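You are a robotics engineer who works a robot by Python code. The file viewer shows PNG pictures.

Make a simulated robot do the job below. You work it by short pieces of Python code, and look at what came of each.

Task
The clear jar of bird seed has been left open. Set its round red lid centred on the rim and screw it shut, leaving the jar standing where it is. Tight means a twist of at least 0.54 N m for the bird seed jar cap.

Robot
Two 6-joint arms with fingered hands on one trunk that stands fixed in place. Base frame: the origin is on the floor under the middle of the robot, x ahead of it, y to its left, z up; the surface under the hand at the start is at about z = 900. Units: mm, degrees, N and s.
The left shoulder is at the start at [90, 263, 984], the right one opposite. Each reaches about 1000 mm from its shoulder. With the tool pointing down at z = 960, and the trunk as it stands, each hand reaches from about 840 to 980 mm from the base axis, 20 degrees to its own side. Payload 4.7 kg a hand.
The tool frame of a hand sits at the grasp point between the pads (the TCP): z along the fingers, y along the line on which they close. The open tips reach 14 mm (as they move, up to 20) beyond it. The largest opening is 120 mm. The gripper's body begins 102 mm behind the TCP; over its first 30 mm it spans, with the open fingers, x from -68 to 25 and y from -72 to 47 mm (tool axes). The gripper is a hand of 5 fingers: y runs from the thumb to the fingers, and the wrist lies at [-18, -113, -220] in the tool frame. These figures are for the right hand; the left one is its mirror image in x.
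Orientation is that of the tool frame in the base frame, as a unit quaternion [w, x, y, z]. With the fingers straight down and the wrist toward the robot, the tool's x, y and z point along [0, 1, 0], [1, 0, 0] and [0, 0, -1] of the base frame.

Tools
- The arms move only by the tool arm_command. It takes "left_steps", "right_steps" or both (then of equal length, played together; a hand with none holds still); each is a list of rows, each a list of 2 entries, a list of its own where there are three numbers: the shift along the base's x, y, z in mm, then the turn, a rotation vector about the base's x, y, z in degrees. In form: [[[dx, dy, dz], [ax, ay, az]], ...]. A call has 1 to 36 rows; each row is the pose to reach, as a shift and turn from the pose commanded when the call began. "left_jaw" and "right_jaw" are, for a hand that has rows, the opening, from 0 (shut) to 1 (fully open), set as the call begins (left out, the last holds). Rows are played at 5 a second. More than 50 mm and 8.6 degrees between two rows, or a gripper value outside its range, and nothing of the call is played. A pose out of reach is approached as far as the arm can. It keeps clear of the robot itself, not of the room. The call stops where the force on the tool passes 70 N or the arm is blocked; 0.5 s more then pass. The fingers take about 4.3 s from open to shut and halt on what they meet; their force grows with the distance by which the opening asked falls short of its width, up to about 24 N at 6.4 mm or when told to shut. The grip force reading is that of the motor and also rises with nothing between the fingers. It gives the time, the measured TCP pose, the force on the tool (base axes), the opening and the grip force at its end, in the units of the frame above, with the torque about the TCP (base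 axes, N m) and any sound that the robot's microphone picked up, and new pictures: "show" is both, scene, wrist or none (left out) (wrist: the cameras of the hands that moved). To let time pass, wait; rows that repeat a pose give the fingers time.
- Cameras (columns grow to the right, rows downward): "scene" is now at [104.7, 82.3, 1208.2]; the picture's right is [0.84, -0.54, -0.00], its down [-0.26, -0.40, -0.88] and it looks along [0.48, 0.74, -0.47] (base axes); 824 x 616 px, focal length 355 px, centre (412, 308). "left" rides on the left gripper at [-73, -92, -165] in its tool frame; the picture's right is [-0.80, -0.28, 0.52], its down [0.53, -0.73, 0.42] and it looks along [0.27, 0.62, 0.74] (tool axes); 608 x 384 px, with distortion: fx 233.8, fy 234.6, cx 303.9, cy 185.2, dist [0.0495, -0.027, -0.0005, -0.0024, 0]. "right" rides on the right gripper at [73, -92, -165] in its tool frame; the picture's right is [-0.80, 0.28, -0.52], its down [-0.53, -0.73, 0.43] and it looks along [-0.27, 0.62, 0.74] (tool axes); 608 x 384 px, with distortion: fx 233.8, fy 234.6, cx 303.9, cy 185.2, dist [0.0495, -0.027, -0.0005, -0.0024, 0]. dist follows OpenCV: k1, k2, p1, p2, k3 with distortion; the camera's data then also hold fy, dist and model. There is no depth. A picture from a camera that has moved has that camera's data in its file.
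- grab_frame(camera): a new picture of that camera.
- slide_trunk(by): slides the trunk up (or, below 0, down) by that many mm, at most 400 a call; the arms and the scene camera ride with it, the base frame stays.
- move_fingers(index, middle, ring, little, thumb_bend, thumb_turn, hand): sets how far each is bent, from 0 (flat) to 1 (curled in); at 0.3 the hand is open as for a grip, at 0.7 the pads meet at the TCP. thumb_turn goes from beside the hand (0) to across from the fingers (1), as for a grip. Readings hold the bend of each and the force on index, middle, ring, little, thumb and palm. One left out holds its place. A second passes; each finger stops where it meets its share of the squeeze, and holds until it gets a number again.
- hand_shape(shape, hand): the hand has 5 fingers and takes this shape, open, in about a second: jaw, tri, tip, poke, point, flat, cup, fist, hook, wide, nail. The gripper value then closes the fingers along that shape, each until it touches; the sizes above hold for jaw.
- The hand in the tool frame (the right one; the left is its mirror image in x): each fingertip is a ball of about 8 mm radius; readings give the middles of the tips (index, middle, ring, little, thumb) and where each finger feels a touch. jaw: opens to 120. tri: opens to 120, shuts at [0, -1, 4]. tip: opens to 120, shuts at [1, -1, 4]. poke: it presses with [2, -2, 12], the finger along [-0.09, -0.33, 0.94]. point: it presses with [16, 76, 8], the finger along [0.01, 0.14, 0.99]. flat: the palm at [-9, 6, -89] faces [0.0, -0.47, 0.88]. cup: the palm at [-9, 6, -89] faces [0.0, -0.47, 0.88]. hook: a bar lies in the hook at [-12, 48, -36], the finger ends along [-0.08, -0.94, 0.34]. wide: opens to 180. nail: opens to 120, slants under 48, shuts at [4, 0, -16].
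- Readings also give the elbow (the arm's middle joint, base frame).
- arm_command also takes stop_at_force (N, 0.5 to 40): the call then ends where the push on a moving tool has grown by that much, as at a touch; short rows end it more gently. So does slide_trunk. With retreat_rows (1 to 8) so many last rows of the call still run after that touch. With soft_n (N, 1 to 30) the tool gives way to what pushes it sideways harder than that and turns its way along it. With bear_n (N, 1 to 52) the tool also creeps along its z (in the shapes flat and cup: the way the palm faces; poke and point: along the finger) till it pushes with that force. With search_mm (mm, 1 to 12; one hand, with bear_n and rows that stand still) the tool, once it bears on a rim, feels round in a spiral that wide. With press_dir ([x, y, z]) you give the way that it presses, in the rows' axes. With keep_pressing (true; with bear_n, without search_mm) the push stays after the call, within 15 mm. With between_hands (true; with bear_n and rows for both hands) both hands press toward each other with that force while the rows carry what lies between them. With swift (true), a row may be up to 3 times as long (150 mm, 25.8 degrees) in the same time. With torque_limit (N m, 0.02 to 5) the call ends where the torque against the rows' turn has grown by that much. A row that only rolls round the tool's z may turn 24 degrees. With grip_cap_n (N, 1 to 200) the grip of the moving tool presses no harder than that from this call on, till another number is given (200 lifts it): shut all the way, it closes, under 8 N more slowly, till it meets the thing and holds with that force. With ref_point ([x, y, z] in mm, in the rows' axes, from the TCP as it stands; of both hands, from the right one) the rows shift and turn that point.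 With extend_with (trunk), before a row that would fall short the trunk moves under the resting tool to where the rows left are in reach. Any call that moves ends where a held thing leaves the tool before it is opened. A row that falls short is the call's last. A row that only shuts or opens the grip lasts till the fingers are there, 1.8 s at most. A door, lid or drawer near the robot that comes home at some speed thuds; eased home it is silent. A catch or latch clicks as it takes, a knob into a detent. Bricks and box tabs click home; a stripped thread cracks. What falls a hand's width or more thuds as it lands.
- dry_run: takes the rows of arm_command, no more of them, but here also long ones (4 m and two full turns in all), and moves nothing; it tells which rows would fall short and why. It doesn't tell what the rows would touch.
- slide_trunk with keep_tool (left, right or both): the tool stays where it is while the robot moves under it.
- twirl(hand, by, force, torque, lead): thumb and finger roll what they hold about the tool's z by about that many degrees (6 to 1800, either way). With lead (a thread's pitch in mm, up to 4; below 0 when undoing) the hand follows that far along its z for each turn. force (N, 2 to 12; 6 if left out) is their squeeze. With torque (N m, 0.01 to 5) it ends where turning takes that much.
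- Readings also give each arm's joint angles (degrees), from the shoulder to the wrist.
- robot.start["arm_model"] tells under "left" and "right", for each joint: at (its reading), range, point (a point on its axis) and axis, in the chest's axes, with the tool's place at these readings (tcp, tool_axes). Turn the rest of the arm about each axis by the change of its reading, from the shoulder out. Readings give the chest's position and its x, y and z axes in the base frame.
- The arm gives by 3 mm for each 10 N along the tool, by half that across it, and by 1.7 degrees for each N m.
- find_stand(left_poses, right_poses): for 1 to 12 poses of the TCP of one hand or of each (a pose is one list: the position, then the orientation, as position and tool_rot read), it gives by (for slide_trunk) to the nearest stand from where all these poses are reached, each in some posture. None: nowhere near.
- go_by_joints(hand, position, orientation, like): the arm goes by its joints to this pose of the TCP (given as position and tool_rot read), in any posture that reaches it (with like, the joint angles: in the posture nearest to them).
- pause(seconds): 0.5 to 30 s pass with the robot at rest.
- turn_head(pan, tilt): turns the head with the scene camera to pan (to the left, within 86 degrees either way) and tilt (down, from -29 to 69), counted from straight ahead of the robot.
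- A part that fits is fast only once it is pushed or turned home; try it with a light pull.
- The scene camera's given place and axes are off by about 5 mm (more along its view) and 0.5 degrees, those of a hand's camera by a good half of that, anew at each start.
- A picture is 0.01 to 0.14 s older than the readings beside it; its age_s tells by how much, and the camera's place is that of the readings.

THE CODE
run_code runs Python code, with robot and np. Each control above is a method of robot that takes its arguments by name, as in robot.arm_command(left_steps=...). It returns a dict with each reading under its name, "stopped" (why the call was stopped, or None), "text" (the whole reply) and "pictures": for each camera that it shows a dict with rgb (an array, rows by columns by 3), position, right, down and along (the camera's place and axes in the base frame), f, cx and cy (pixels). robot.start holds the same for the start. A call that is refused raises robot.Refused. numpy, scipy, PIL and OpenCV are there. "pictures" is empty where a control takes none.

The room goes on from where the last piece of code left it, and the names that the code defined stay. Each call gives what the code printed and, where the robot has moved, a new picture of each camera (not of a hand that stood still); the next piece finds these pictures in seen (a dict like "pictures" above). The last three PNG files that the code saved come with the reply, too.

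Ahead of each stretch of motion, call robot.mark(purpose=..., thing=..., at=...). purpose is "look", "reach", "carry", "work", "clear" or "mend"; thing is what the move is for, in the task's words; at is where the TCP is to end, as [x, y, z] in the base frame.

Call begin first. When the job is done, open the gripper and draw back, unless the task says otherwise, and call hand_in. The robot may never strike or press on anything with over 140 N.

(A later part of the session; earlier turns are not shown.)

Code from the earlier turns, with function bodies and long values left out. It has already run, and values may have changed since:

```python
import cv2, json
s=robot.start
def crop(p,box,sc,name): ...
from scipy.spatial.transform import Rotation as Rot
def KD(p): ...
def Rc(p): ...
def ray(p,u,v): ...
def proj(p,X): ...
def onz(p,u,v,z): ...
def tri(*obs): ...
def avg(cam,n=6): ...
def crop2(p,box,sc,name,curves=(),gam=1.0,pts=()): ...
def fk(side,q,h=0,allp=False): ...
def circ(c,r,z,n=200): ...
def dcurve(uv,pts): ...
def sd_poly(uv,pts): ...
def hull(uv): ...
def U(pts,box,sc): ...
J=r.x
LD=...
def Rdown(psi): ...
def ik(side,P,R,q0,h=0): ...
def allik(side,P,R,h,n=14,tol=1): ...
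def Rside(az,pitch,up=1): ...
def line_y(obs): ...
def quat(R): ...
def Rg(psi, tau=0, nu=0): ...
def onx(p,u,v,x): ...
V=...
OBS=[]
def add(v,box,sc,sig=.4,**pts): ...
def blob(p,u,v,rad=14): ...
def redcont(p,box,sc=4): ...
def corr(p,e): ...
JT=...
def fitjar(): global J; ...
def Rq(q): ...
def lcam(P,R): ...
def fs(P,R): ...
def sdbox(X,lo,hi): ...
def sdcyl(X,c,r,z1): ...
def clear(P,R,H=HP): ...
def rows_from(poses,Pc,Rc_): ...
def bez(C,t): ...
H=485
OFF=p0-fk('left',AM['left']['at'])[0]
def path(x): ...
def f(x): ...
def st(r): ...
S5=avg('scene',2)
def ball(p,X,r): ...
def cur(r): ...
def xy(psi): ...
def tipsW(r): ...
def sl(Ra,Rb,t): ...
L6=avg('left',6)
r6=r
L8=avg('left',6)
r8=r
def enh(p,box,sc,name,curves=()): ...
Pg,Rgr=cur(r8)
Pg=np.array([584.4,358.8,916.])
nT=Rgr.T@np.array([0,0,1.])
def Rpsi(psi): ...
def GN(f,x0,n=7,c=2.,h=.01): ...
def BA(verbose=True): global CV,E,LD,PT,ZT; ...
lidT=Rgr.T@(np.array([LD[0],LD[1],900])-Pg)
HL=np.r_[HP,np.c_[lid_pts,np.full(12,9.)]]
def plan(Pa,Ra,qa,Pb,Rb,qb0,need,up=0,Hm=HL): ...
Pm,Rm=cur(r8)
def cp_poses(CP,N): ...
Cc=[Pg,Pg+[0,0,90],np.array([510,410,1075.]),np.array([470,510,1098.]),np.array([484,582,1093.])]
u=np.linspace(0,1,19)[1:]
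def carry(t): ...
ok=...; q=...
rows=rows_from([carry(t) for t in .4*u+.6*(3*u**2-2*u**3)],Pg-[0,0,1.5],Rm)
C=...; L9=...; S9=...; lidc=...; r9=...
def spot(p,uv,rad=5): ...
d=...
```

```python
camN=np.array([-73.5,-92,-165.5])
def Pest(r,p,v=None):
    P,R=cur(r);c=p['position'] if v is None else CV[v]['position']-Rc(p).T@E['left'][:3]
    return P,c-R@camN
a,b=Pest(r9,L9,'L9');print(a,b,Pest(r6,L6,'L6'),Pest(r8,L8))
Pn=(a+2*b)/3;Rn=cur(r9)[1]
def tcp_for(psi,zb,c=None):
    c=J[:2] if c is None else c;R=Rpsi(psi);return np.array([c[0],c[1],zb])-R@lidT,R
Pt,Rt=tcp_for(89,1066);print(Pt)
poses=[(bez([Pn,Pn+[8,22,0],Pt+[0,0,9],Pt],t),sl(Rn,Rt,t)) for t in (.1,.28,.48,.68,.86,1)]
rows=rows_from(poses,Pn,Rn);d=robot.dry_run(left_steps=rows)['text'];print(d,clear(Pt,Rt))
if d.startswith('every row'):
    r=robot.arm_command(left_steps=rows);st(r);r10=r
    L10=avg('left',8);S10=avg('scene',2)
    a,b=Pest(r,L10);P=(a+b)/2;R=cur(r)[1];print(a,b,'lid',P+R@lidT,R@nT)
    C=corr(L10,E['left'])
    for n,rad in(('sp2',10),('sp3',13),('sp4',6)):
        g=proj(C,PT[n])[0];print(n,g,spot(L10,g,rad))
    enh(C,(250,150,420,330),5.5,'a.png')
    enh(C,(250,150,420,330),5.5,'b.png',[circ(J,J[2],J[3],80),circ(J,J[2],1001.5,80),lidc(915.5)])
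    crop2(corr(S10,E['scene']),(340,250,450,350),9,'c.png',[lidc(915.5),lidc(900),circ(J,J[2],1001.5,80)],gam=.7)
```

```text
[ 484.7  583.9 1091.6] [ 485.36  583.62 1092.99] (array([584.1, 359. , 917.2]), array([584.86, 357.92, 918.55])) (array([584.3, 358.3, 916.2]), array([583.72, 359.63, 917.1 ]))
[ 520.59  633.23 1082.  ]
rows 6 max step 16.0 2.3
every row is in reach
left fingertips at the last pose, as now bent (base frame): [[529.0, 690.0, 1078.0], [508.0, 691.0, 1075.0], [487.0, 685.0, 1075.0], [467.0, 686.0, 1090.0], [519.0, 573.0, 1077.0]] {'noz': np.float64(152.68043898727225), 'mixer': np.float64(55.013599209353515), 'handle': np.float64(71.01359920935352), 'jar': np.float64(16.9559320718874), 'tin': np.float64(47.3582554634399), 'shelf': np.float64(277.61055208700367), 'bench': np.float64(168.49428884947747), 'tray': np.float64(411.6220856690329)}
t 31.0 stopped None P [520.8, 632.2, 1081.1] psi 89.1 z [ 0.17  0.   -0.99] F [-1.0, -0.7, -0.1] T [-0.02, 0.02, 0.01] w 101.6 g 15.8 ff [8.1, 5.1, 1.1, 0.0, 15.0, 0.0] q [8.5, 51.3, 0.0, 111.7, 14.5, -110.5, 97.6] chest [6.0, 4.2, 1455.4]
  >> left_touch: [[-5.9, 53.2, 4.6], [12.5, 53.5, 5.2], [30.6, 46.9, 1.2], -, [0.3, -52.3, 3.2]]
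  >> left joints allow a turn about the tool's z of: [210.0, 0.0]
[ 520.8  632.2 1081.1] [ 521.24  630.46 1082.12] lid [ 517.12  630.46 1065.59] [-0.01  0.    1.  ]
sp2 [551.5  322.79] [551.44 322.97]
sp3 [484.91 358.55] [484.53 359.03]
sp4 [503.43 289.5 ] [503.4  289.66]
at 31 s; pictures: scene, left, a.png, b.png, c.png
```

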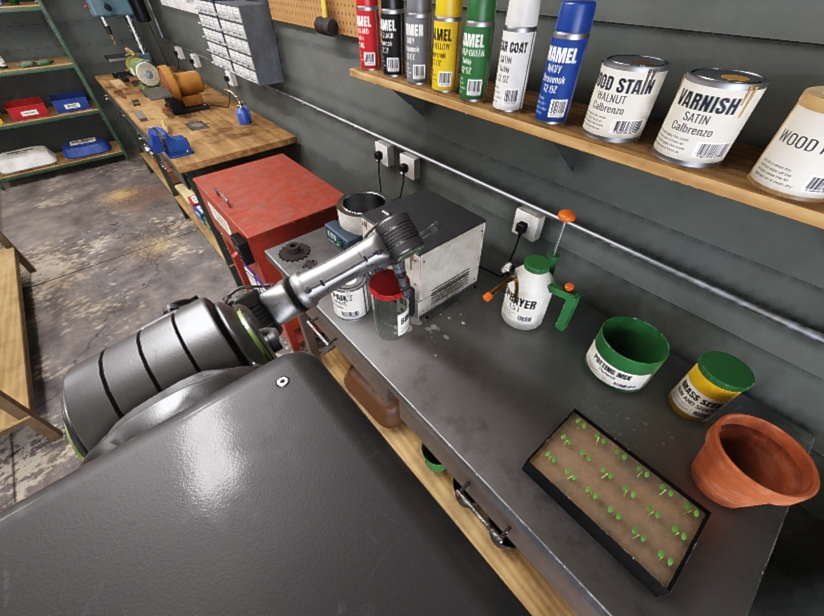

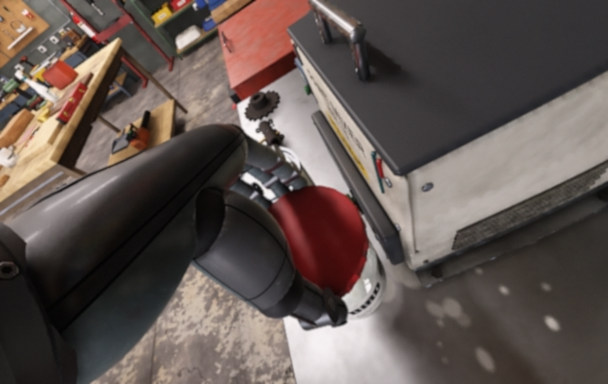

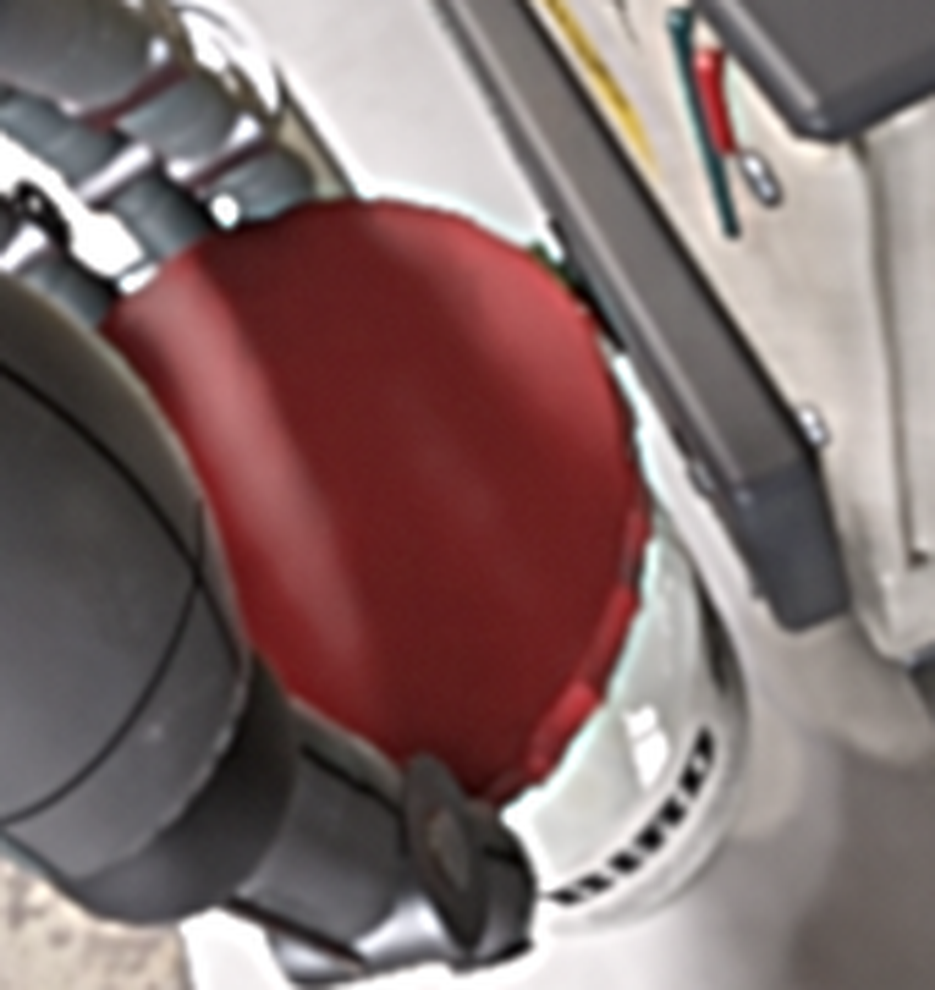

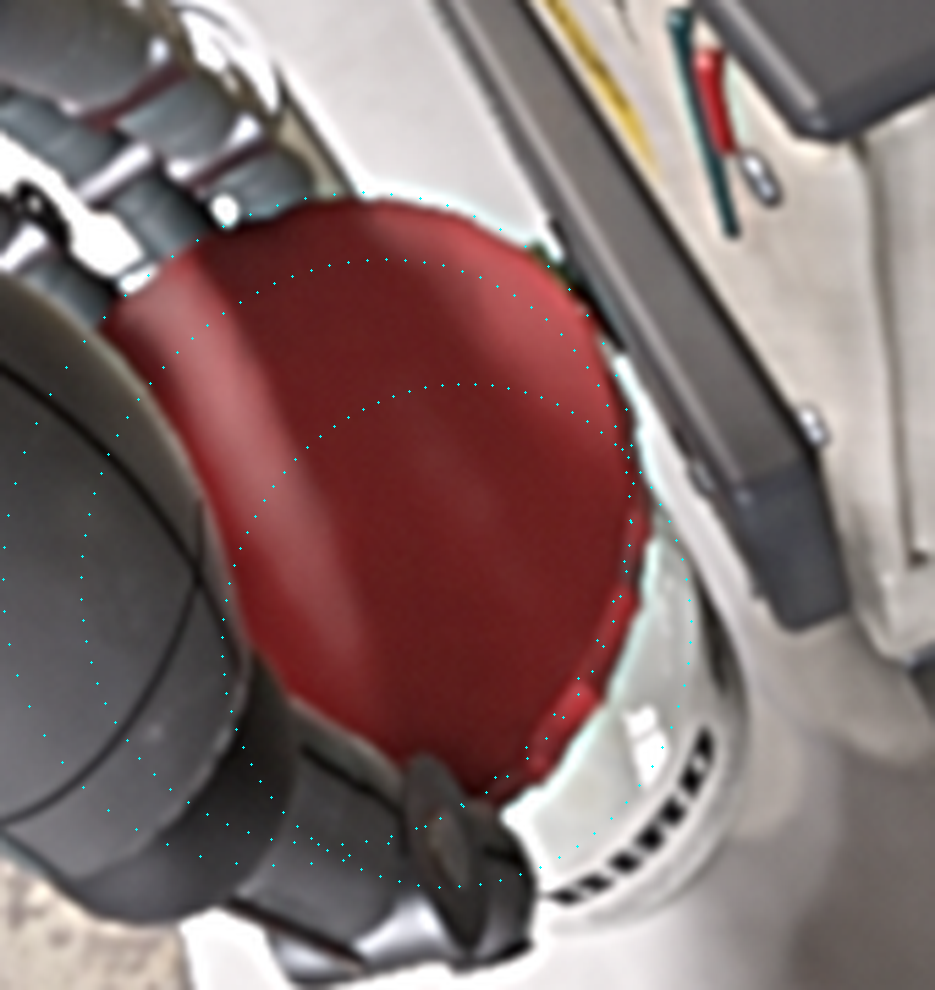

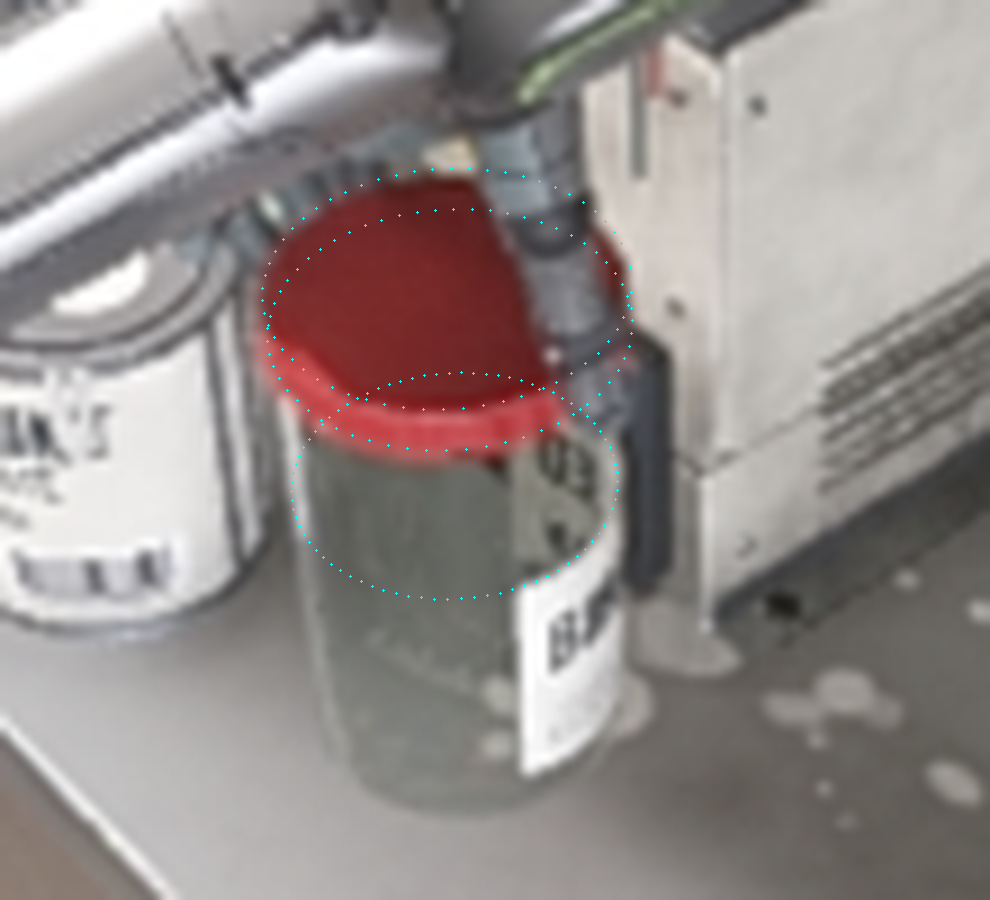

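```python
robot.mark(purpose='carry',thing='round red lid',at=[520.5,633,1066])
rows=[[[-.5,1.4,-z],[0,.3,min(z,3)*.8]] for z in (2.5,5,7,9,11,13,15,17,19,21)]
r=robot.arm_command(left_steps=rows,stop_at_force=4);st(r);r11=r
def look(r,save=True):
    global P,R,C,Lk,Sk
    Lk=avg('left',5);Sk=avg('scene',2)
    a,b=Pest(r,Lk);P=(a+b)/2;R=cur(r)[1];print(a,b,'lid',P+R@lidT,R@nT)
    C=corr(Lk,E['left'])
    enh(C,(230,130,430,340),5,'a.png',[circ(J,J[2],1001.5,80),lidc(915.5)])
    crop2(corr(Sk,E['scene']),(340,250,450,350),9,'c.png',[circ(J,J[2],1001.5,80)],gam=.7)
look(r)
```

```text
t 33.6 stopped stopped in row 10 (left hand): the force on the tool changed by as much as was asked; the commanded pose now lies on the row's line, as far along as the tool got P [520.2, 634.9, 1065.8] psi 91.3 z [ 0.16  0.02 -0.99] F [0.3, -0.2, 1.1] T [0.03, 0.06, -0.01] w 100.1 g 15.8 ff [9.2, 5.0, 1.5, 0.0, 15.4, 0.1] q [8.7, 49.1, 0.0, 109.7, 11.7, -110.7, 97.6] chest [6.0, 4.3, 1455.3]
  >> left_touch: [[-4.7, 53.2, 4.0], [11.3, 53.1, 5.3], [29.5, 47.1, 1.1], -, [-1.4, -52.9, 2.9]]
  >> left joints allow a turn about the tool's z of: [210.0, 0.0]
  >> stopped in row 10 (left hand): the force on the tool changed by as much as was asked; the commanded pose now lies on the row's line, as far along as the tool got
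[ 520.2  634.9 1065.8] [ 520.13  632.08 1065.92] lid [ 516.17  632.58 1049.86] [ 0.   -0.01  1.  ]
at 34 s; pictures: scene, left, a.png, c.png
```

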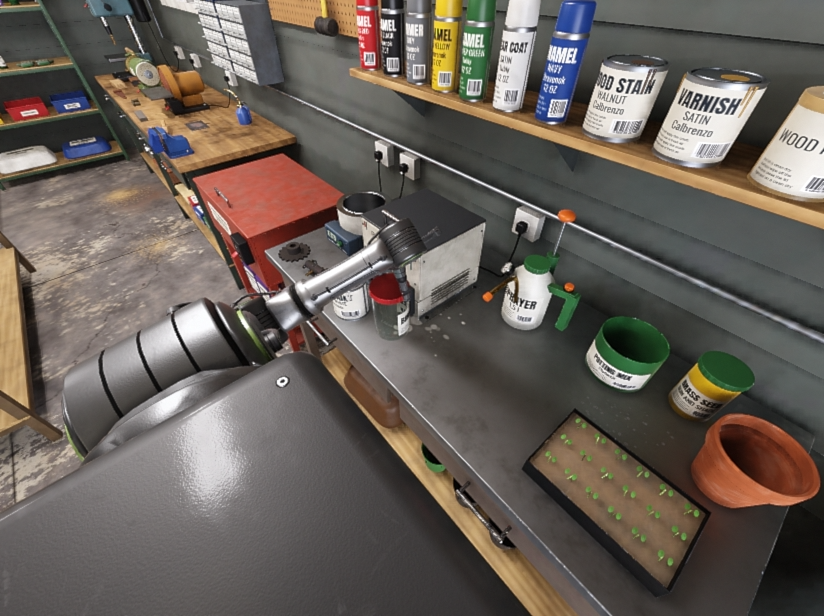

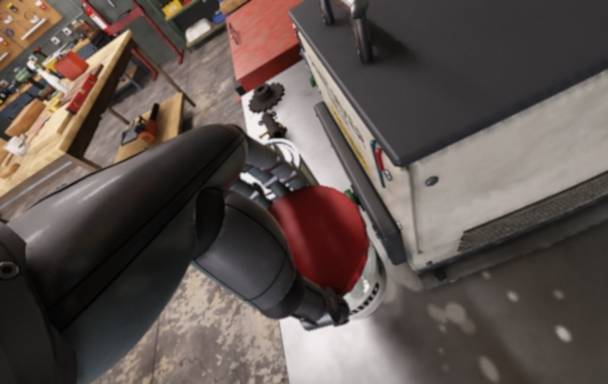

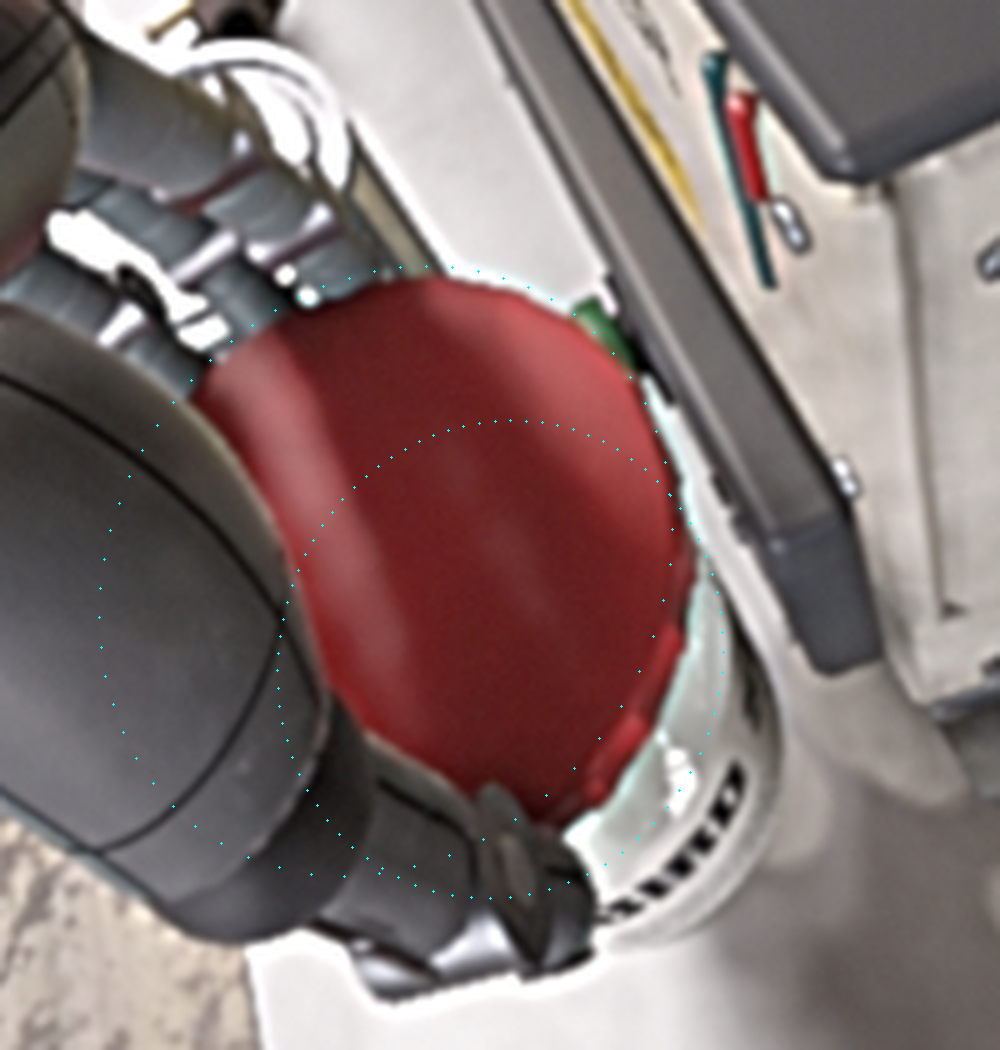

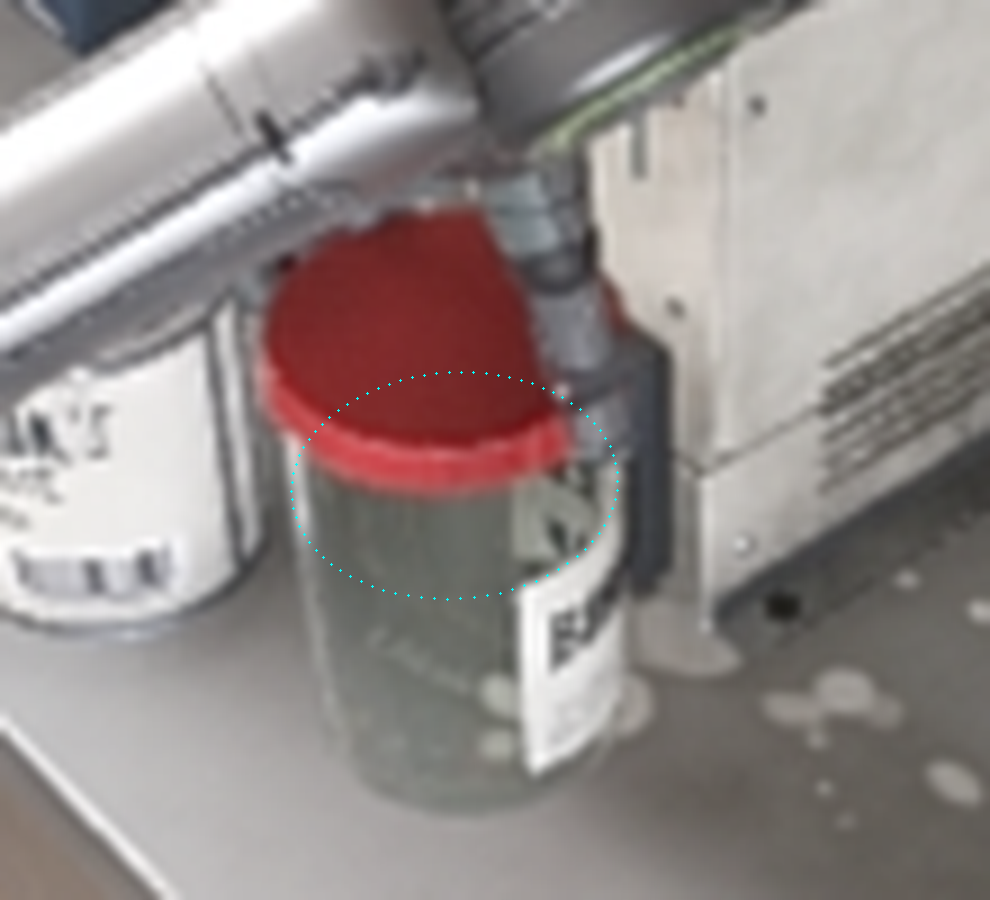

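```python
for psi in(45,35,30):
    Pt,Rt=tcp_for(psi,1049);print(psi,{k:round(float(v),1) for k,v in clear(Pt,Rt).items() if k in('mixer','handle','tin')})
def psi_of(r):
    R=cur(r)[1];return np.degrees(np.arctan2(R[1,1],R[0,1]))
def turn_rows(r,angs,dz=None,dxy=(0,0)):
    R=cur(r)[1];c=R@lidT;c[2]=0;out=[];A=max(np.abs(angs).max(),1e-6)
    for i,a in enumerate(angs):
        d=c-Rot.from_euler('z',a,degrees=True).apply(c)+np.r_[dxy,0]*abs(a)/A
        out.append([[float(d[0]),float(d[1]),0. if dz is None else float(dz[i])],[0,0,float(a)]])
    return out
def label(Sk):
    a=np.asarray(Sk['rgb'],float).mean(2);out=[]
    for v in range(317,333,2):
        row=a[v,378:410];i=np.argmax(row>140);out.append(378+i-1+(140-row[i-1])/(row[i]-row[i-1]))
    return np.mean(out).round(2)
print('label',label(S5),label(S10),label(Sk))
robot.mark(purpose='work',thing='round red lid (screw it shut on the bird seed jar)',at=[519,630,1064])
angs=np.r_[0,0,np.linspace(0,35-psi_of(r),12)[1:]]
r=robot.arm_command(left_steps=turn_rows(r,angs),grip_cap_n=24,bear_n=14,press_dir=[0,0,-1],torque_limit=0.3);st(r)
print(r['left_fingertips']);look(r);print('label',label(Sk))
```

```text
45 {'mixer': 9.7, 'handle': 26.6, 'tin': 46.7}
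35 {'mixer': 2.0, 'handle': 23.6, 'tin': 54.8}
30 {'mixer': -1.1, 'handle': 24.7, 'tin': 58.5}
label 396.4 396.76 396.87
t 36.8 stopped None P [518.4, 628.3, 1065.1] psi 35.6 z [ 0.1  -0.12 -0.99] F [-0.9, -0.5, 14.6] T [0.07, 0.0, 0.11] w 100.5 g 23.7 ff [11.5, 7.1, 2.3, 0.0, 22.4, 0.0] q [-6.6, 66.6, 0.0, 108.8, 39.3, -62.1, 60.4] chest [4.0, 2.8, 1456.5]
  >> left_touch: [[-4.9, 53.0, 3.8], [13.2, 54.2, 4.1], [30.5, 48.3, -0.3], -, [-0.4, -52.1, 2.1]]
  >> left joints allow a turn about the tool's z of: [140.0, -60.0]
[[-6.9, 57.2, 4.6], [13.5, 59.1, 4.4], [33.6, 53.1, -0.2], [50.9, 53.5, -16.6], [-0.6, -58.4, 3.9]]
[ 518.4  628.3 1065.1] [ 518.53  628.16 1065.16] lid [ 515.42  631.03 1049.15] [-0.   -0.01  1.  ]
label 396.99
at 37 s; pictures: scene, left, a.png, c.png
```

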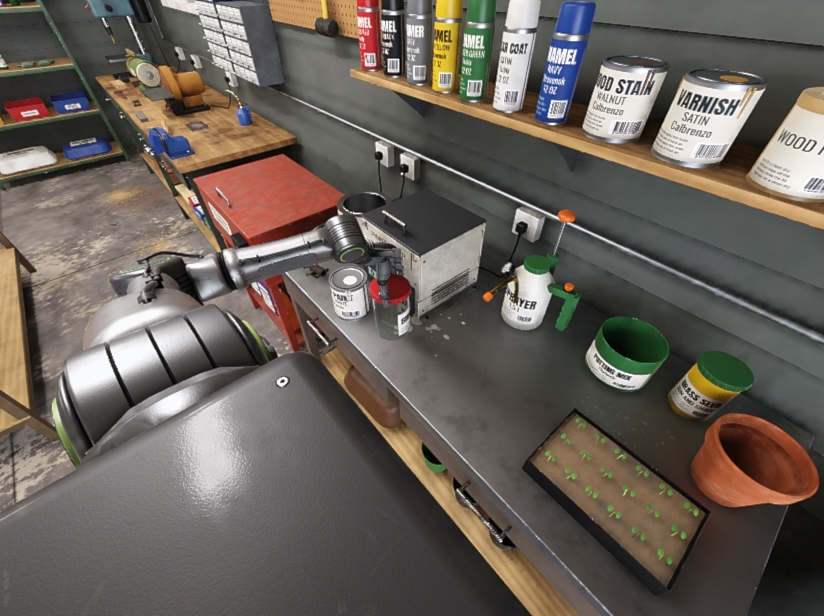

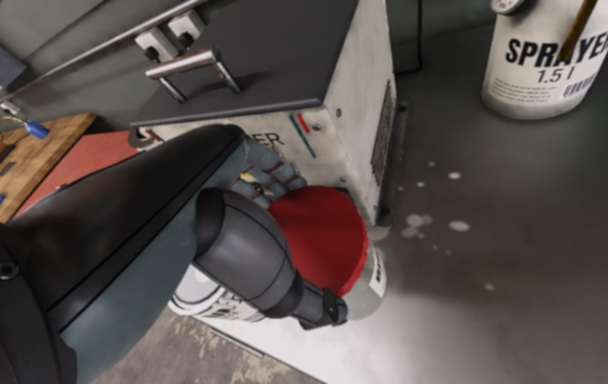

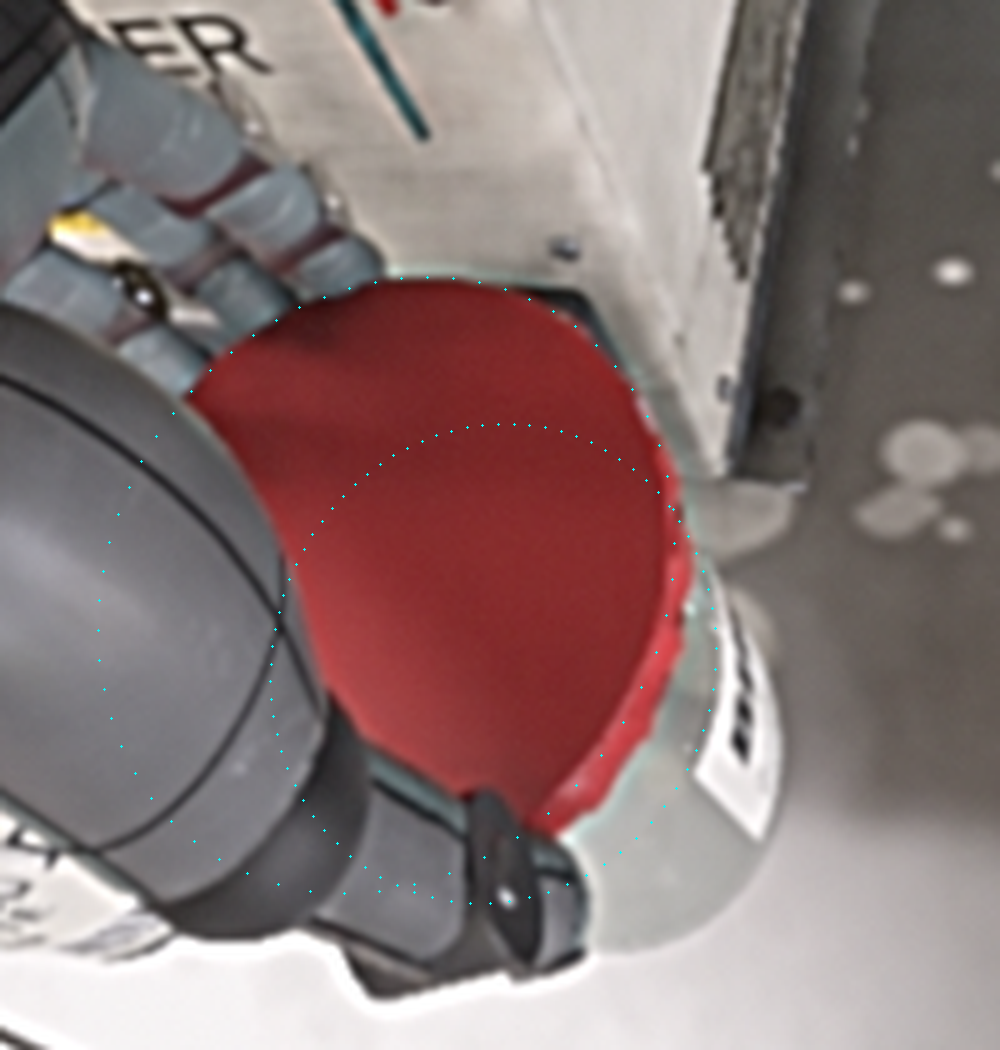

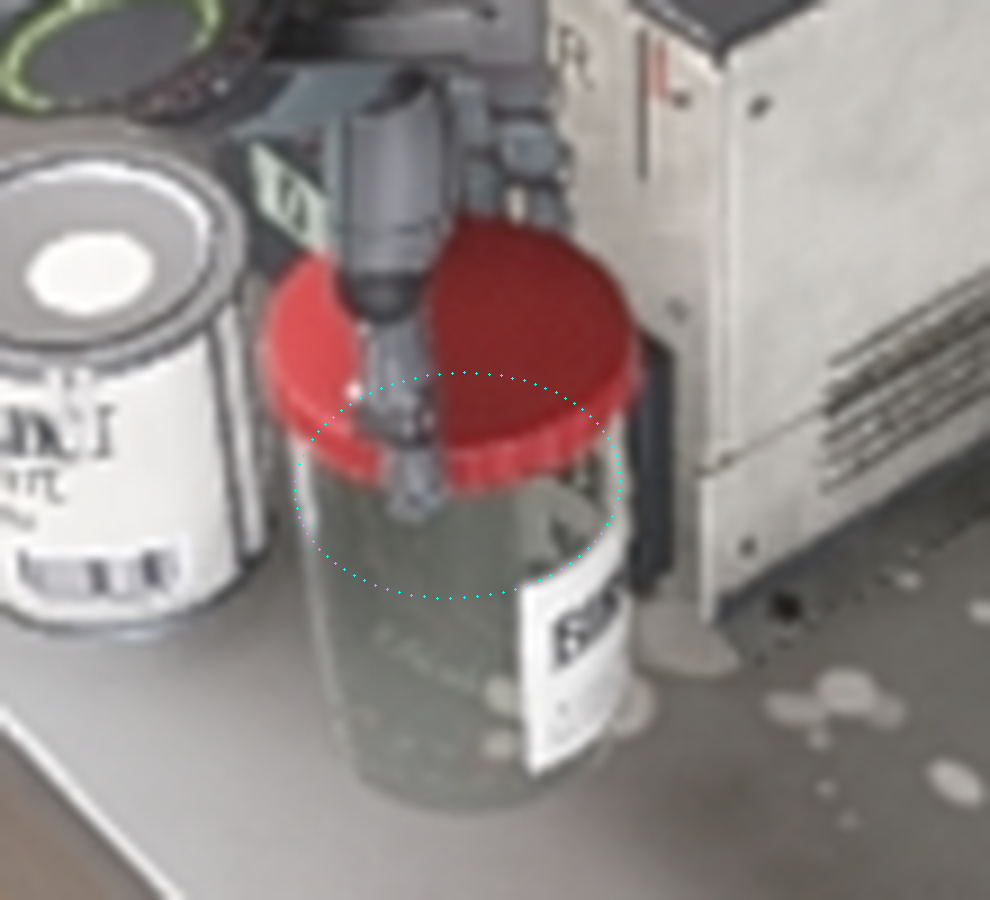

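```python
g=robot.grab_frame(camera='left');print(g['text'])
```

```text
taken
at 37 s; pictures: none, as the robot has not moved
```

```python
CJ=np.array([516.1,631.7])
def back(r,z,psi1=95):
    r=robot.arm_command(left_steps=[[[0,0,0],[0,0,0]]],left_jaw=0.945);st(r)
    if max(r['left_finger forces'])>1: print('still touching');return r,False
    P,R=cur(r);c=(P+R@lidT)[:2];t=np.array([.1,.24,.38,.52,.66,.8,.92,1.])
    r=robot.arm_command(left_steps=turn_rows(r,t*min(psi1-psi_of(r),60),dz=np.minimum(t*2,1)*(z-P[2]),dxy=(CJ-c)*.5));st(r)
    P,R=cur(r);print('centre',P+R@lidT)
    return r,r['stopped'] is None
r,ok=back(r,1064.5)
look(r);print('label',label(Sk))
```

```text
t 39.2 stopped None P [519.0, 628.0, 1066.0] psi 35.6 z [ 0.1  -0.12 -0.99] F [-0.1, -0.1, 0.9] T [0.0, 0.01, 0.0] w 111.4 g 0.0 ff [0.1, 0.0, 0.0, 0.1, 0.1, 0.1] q [-6.6, 67.0, 0.0, 109.3, 39.4, -62.2, 60.8] chest [6.0, 3.9, 1456.4]
  >> left_mean force: [-0.44, -0.03, -0.08]
  >> right_mean force: [0.28, -0.01, -0.05]
  >> left joints allow a turn about the tool's z of: [140.0, -60.0]
t 41.3 stopped None P [519.1, 632.7, 1057.0] psi 94.6 z [ 0.16  0.01 -0.99] F [0.5, 0.1, 0.4] T [0.0, -0.02, 0.0] w 111.5 g 0.1 ff [0.0, 0.0, 0.1, 0.1, 0.0, 0.0] q [9.2, 47.7, 0.0, 108.3, 10.3, -111.7, 99.3] chest [6.4, 3.5, 1456.7]
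  >> left joints allow a turn about the tool's z of: [210.0, 0.0]
centre [ 515.21  631.36 1041.01]
[ 519.1  632.7 1057. ] [ 519.31  631.8  1056.53] lid [ 515.32  630.91 1040.78] [-0.    0.01  1.  ]
label 396.51
at 41 s; pictures: scene, left, a.png, c.png
```

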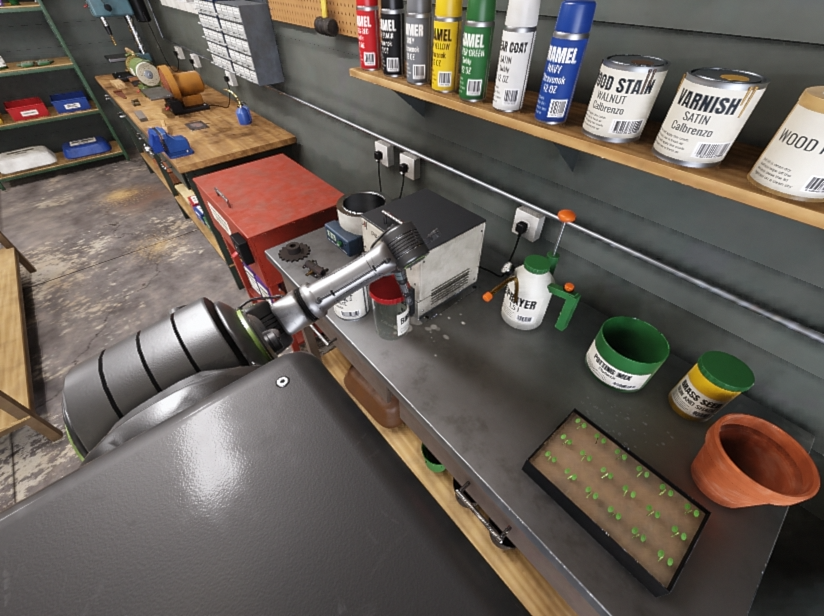

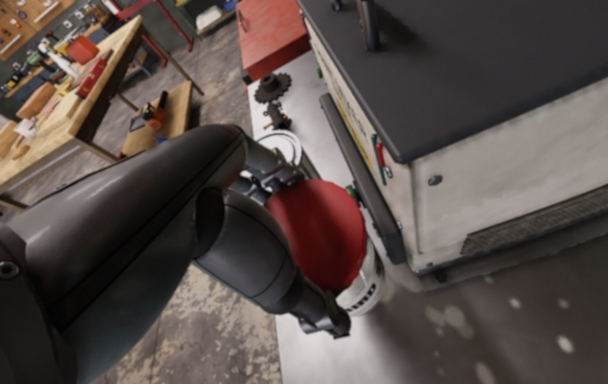

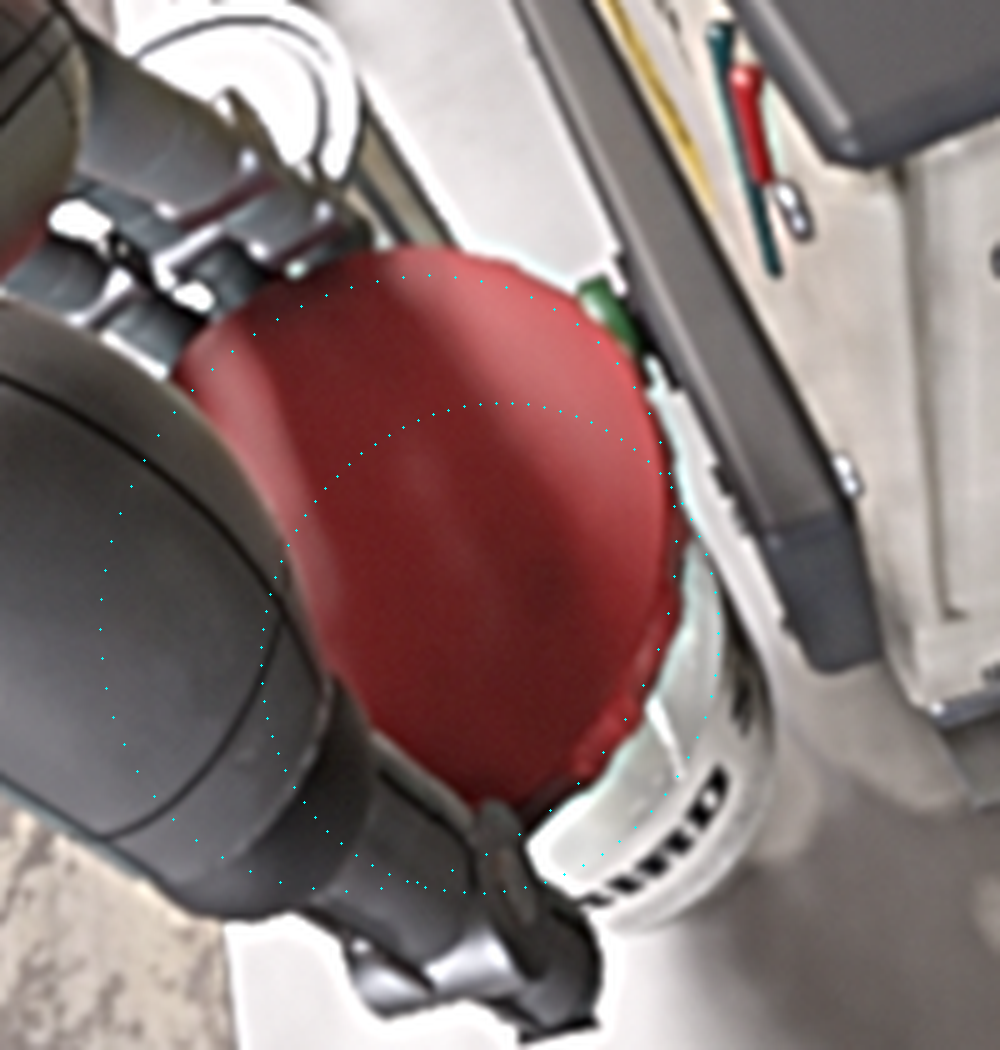

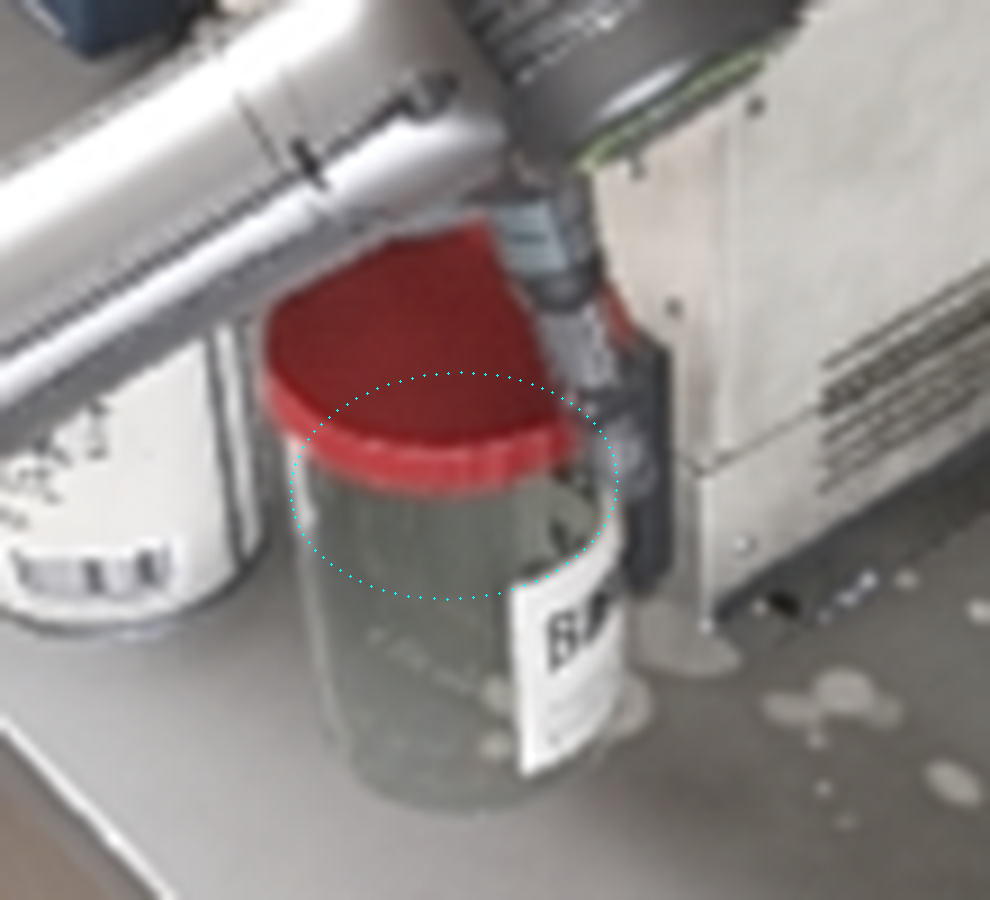

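```python
r=robot.arm_command(left_steps=[[[.3,.3,4],[0,0,0]],[[.6,.6,7.7],[0,0,0]]]);st(r)
TOT=56
def grip(r):
    r=robot.arm_command(left_steps=[[[0,0,0],[0,0,0]]],left_jaw=0.68,grip_cap_n=24);st(r);return r
def stroke(r,psi1=36,bear=14,tl=0.3,n=11,pre=2):
    global TOT
    a=psi_of(r);angs=np.r_[np.zeros(pre),np.linspace(0,psi1-a,n+1)[1:]]
    r=robot.arm_command(left_steps=turn_rows(r,angs),bear_n=bear,press_dir=[0,0,-1],torque_limit=tl);st(r)
    TOT+=a-psi_of(r);print('total',TOT);return r
if abs(r['left_position'][2]-1064.5)<2.5:
    r=grip(r);r=stroke(r)
look(r);print('label',label(Sk))
```

```text
t 42.2 stopped None P [521.7, 634.5, 1065.6] psi 94.6 z [ 0.16  0.02 -0.99] F [-0.3, 0.0, 1.3] T [0.02, 0.0, -0.05] w 111.5 g 0.1 ff [0.0, 0.0, 0.0, 0.1, 0.0, 0.0] q [9.7, 48.4, 0.0, 108.5, 11.0, -112.4, 99.4] chest [6.1, 3.6, 1456.7]
  >> left joints allow a turn about the tool's z of: [210.0, 0.0]
t 43.6 stopped None P [521.7, 634.6, 1065.6] psi 94.6 z [ 0.16  0.02 -0.99] F [-0.5, -0.3, 0.9] T [-0.01, 0.02, -0.04] w 103.8 g 23.8 ff [11.6, 7.4, 3.3, 0.0, 22.6, 0.0] q [9.7, 48.4, 0.0, 108.5, 11.0, -112.4, 99.3] chest [6.2, 3.6, 1456.7]
  >> left_mean force: [0.0, -0.02, 0.12]
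  >> left_touch: [[-7.9, 53.8, 3.8], [14.5, 56.3, 5.1], [30.8, 48.3, 0.3], -, [-1.3, -52.2, 2.9]]
  >> right_mean force: [-0.18, 0.15, 0.32]
  >> left joints allow a turn about the tool's z of: [210.0, 0.0]
t 46.8 stopped None P [520.1, 630.8, 1063.5] psi 36.4 z [ 0.1  -0.12 -0.99] F [-1.6, 2.4, 12.8] T [-0.04, 0.08, 0.11] w 102.4 g 24.1 ff [10.8, 7.7, 3.3, 0.0, 21.1, 0.0] q [-6.2, 66.2, 0.0, 108.6, 38.8, -62.8, 60.8] chest [2.2, 2.9, 1456.1]
  >> left_touch: [[-6.9, 54.3, 3.9], [13.5, 55.8, 3.7], [30.5, 49.2, -0.6], -, [0.5, -52.0, 2.3]]
  >> left joints allow a turn about the tool's z of: [140.0, -60.0]
total 114.20422829316455
[ 520.1  630.8 1063.5] [ 520.28  630.81 1063.27] lid [ 517.08  633.6  1047.41] [ 0.   -0.01  1.  ]
label 396.45
at 47 s; pictures: scene, left, a.png, c.png
```

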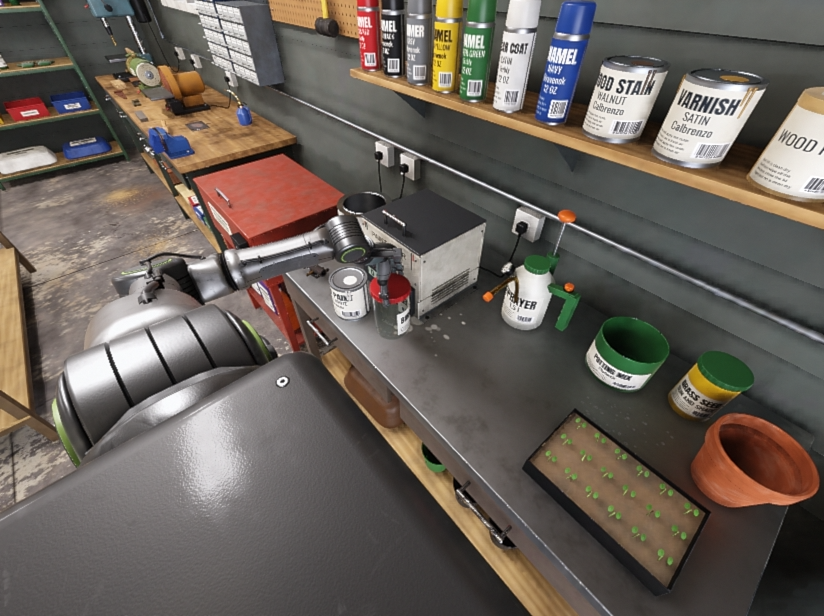

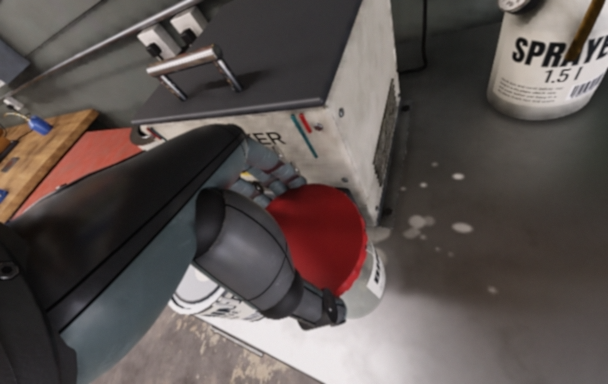

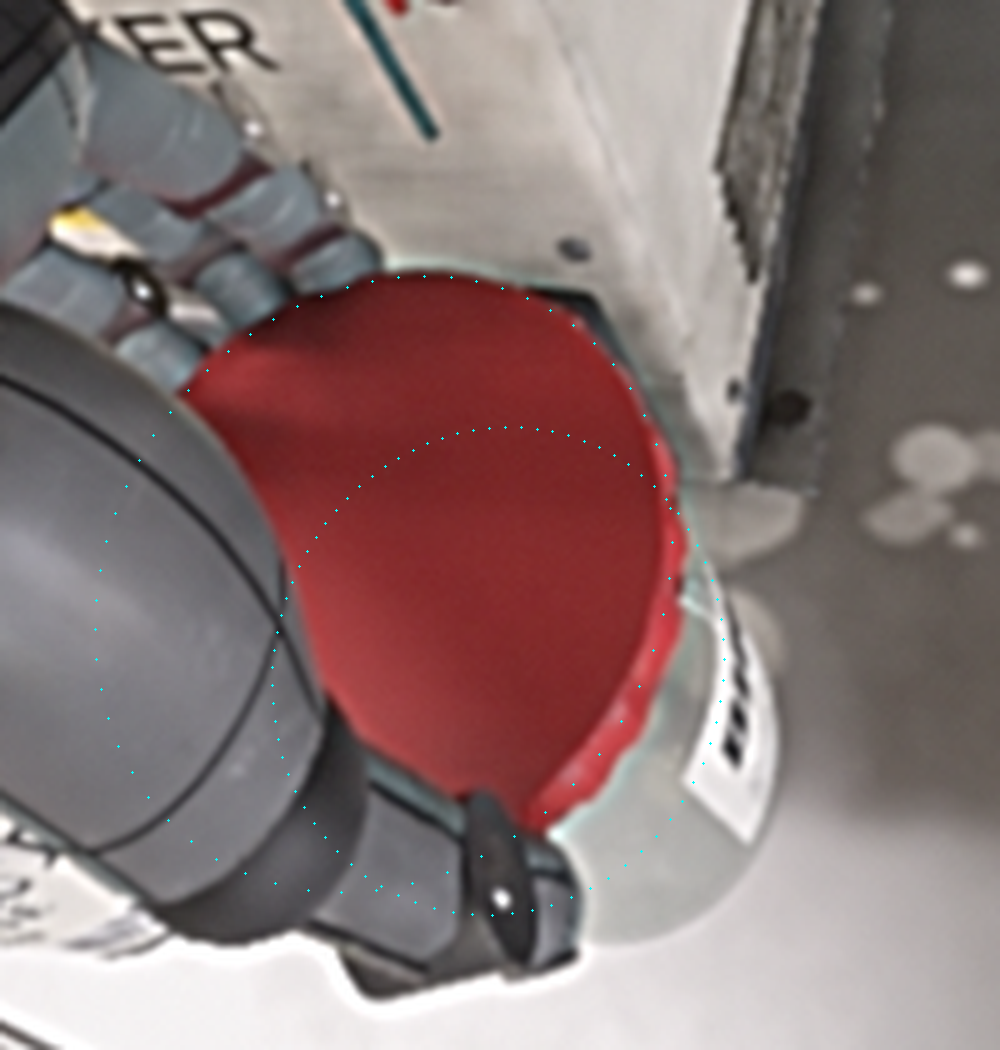

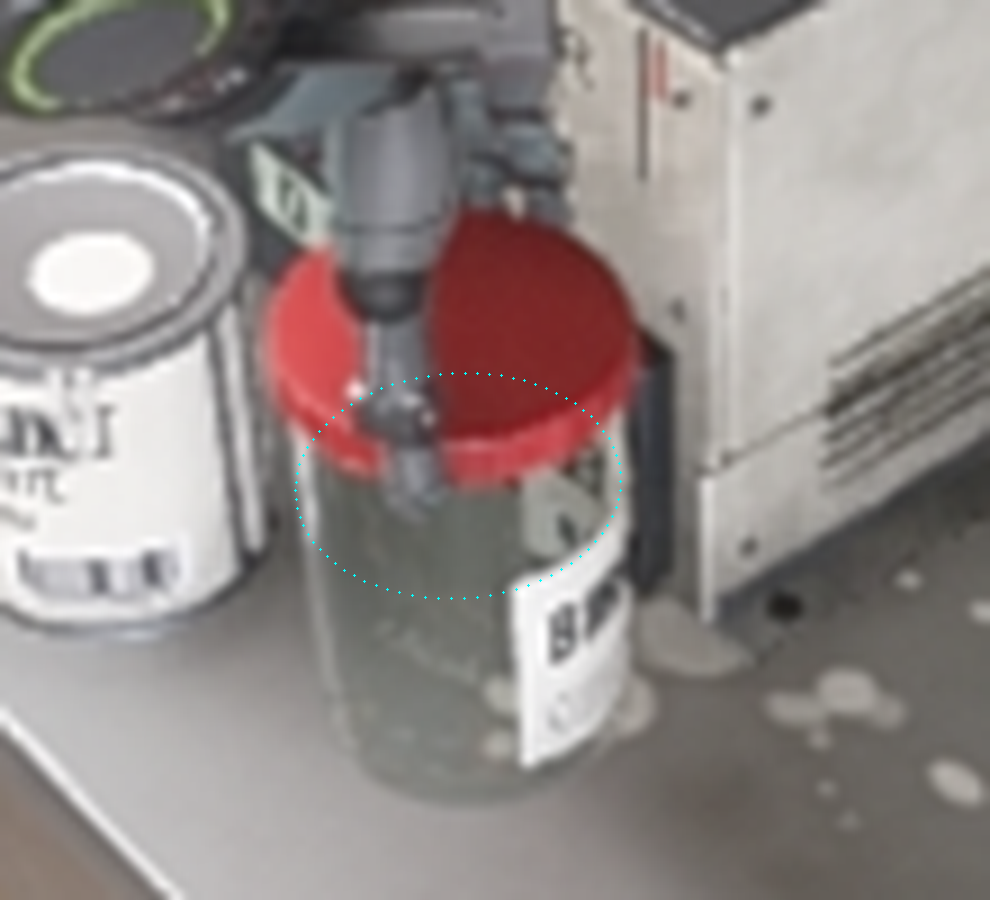

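```python
CJ=np.array([516.6,632.8])
def st(r):
    R=Rq(r['left_tool_rot'])
    print('t',r['time'],'stop',r['stopped'],'P',r['left_position'],'psi',round(psi_of(r),1),'F',r['left_ft_force'],'T',r['left_wrist_torque'],'w',r['left_width'],'ff',r['left_finger forces'],'q6',r['left_joint angles'][5])
    for l in r['text'].split('\n'):
        k=l.split(':')[0]
        if k not in s and not k.startswith(('right_mean','left joints allow','stopped')): print('  >>',l)
def back(r,z,psi1=95):
    extra=0.5*max(0,r['left_ft_force'][2])
    r=robot.arm_command(left_steps=[[[0,0,0],[0,0,0]]],left_jaw=0.945);st(r)
    if max(r['left_finger forces'])>1: print('still touching');return r,False
    P,R=cur(r);c=(P+R@lidT)[:2];t=np.array([.1,.24,.38,.52,.66,.8,.92,1.])
    r=robot.arm_command(left_steps=turn_rows(r,t*min(psi1-psi_of(r),60),dz=extra+np.minimum(t*2,1)*(z-P[2]),dxy=(CJ-c)*.6));st(r)
    P,R=cur(r);print('centre',P+R@lidT)
    return r,r['stopped'] is None and abs(P[2]-z)<2.5 and np.linalg.norm((P+R@lidT)[:2]-CJ)<3
r,ok=back(r,1064.3)
if ok: r=grip(r);r=stroke(r,37)
look(r);print('label',label(Sk))
```

```text
t 49.2 stop None P [519.7, 629.4, 1063.8] psi 36.3 F [0.8, -0.7, 0.3] T [0.01, -0.02, 0.0] w 113.6 ff [0.1, 0.0, 0.1, 0.0, 0.0, 0.0] q6 -62.6
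  >> left_mean force: [-0.25, 0.39, 0.67]
t 51.5 stop None P [520.5, 634.4, 1064.1] psi 94.6 F [0.3, 0.2, -0.2] T [-0.02, -0.02, 0.01] w 113.4 ff [0.0, 0.0, 0.0, 0.1, 0.0, 0.0] q6 -112.4
centre [ 516.61  633.12 1048.1 ]
t 52.7 stop None P [520.7, 634.3, 1064.3] psi 94.6 F [0.4, -0.8, 1.3] T [-0.05, -0.04, 0.04] w 106.1 ff [12.0, 7.6, 0.5, 0.1, 19.6, 0.1] q6 -112.4
  >> left_mean force: [-0.1, 0.02, 0.15]
  >> left_touch: [[-6.8, 55.3, 1.9], [12.1, 56.3, 5.4], [28.2, 50.5, 0.8], -, [1.1, -51.0, 3.1]]
t 56.0 stop None P [521.0, 629.9, 1063.1] psi 37.3 F [-0.1, 1.6, 13.5] T [-0.09, 0.12, 0.12] w 105.6 ff [12.0, 8.0, 2.6, 0.1, 20.2, 0.0] q6 -63.2
  >> left_touch: [[-7.1, 55.0, 1.5], [11.9, 55.9, 5.5], [28.4, 50.4, 1.0], -, [0.7, -51.2, 4.0]]
total 171.53996987153664
[ 521.   629.9 1063.1] [ 521.52  630.58 1063.65] lid [ 518.15  632.94 1047.38] [-0.   -0.01  1.  ]
label 395.25
at 56 s; pictures: scene, left, a.png, c.png
```

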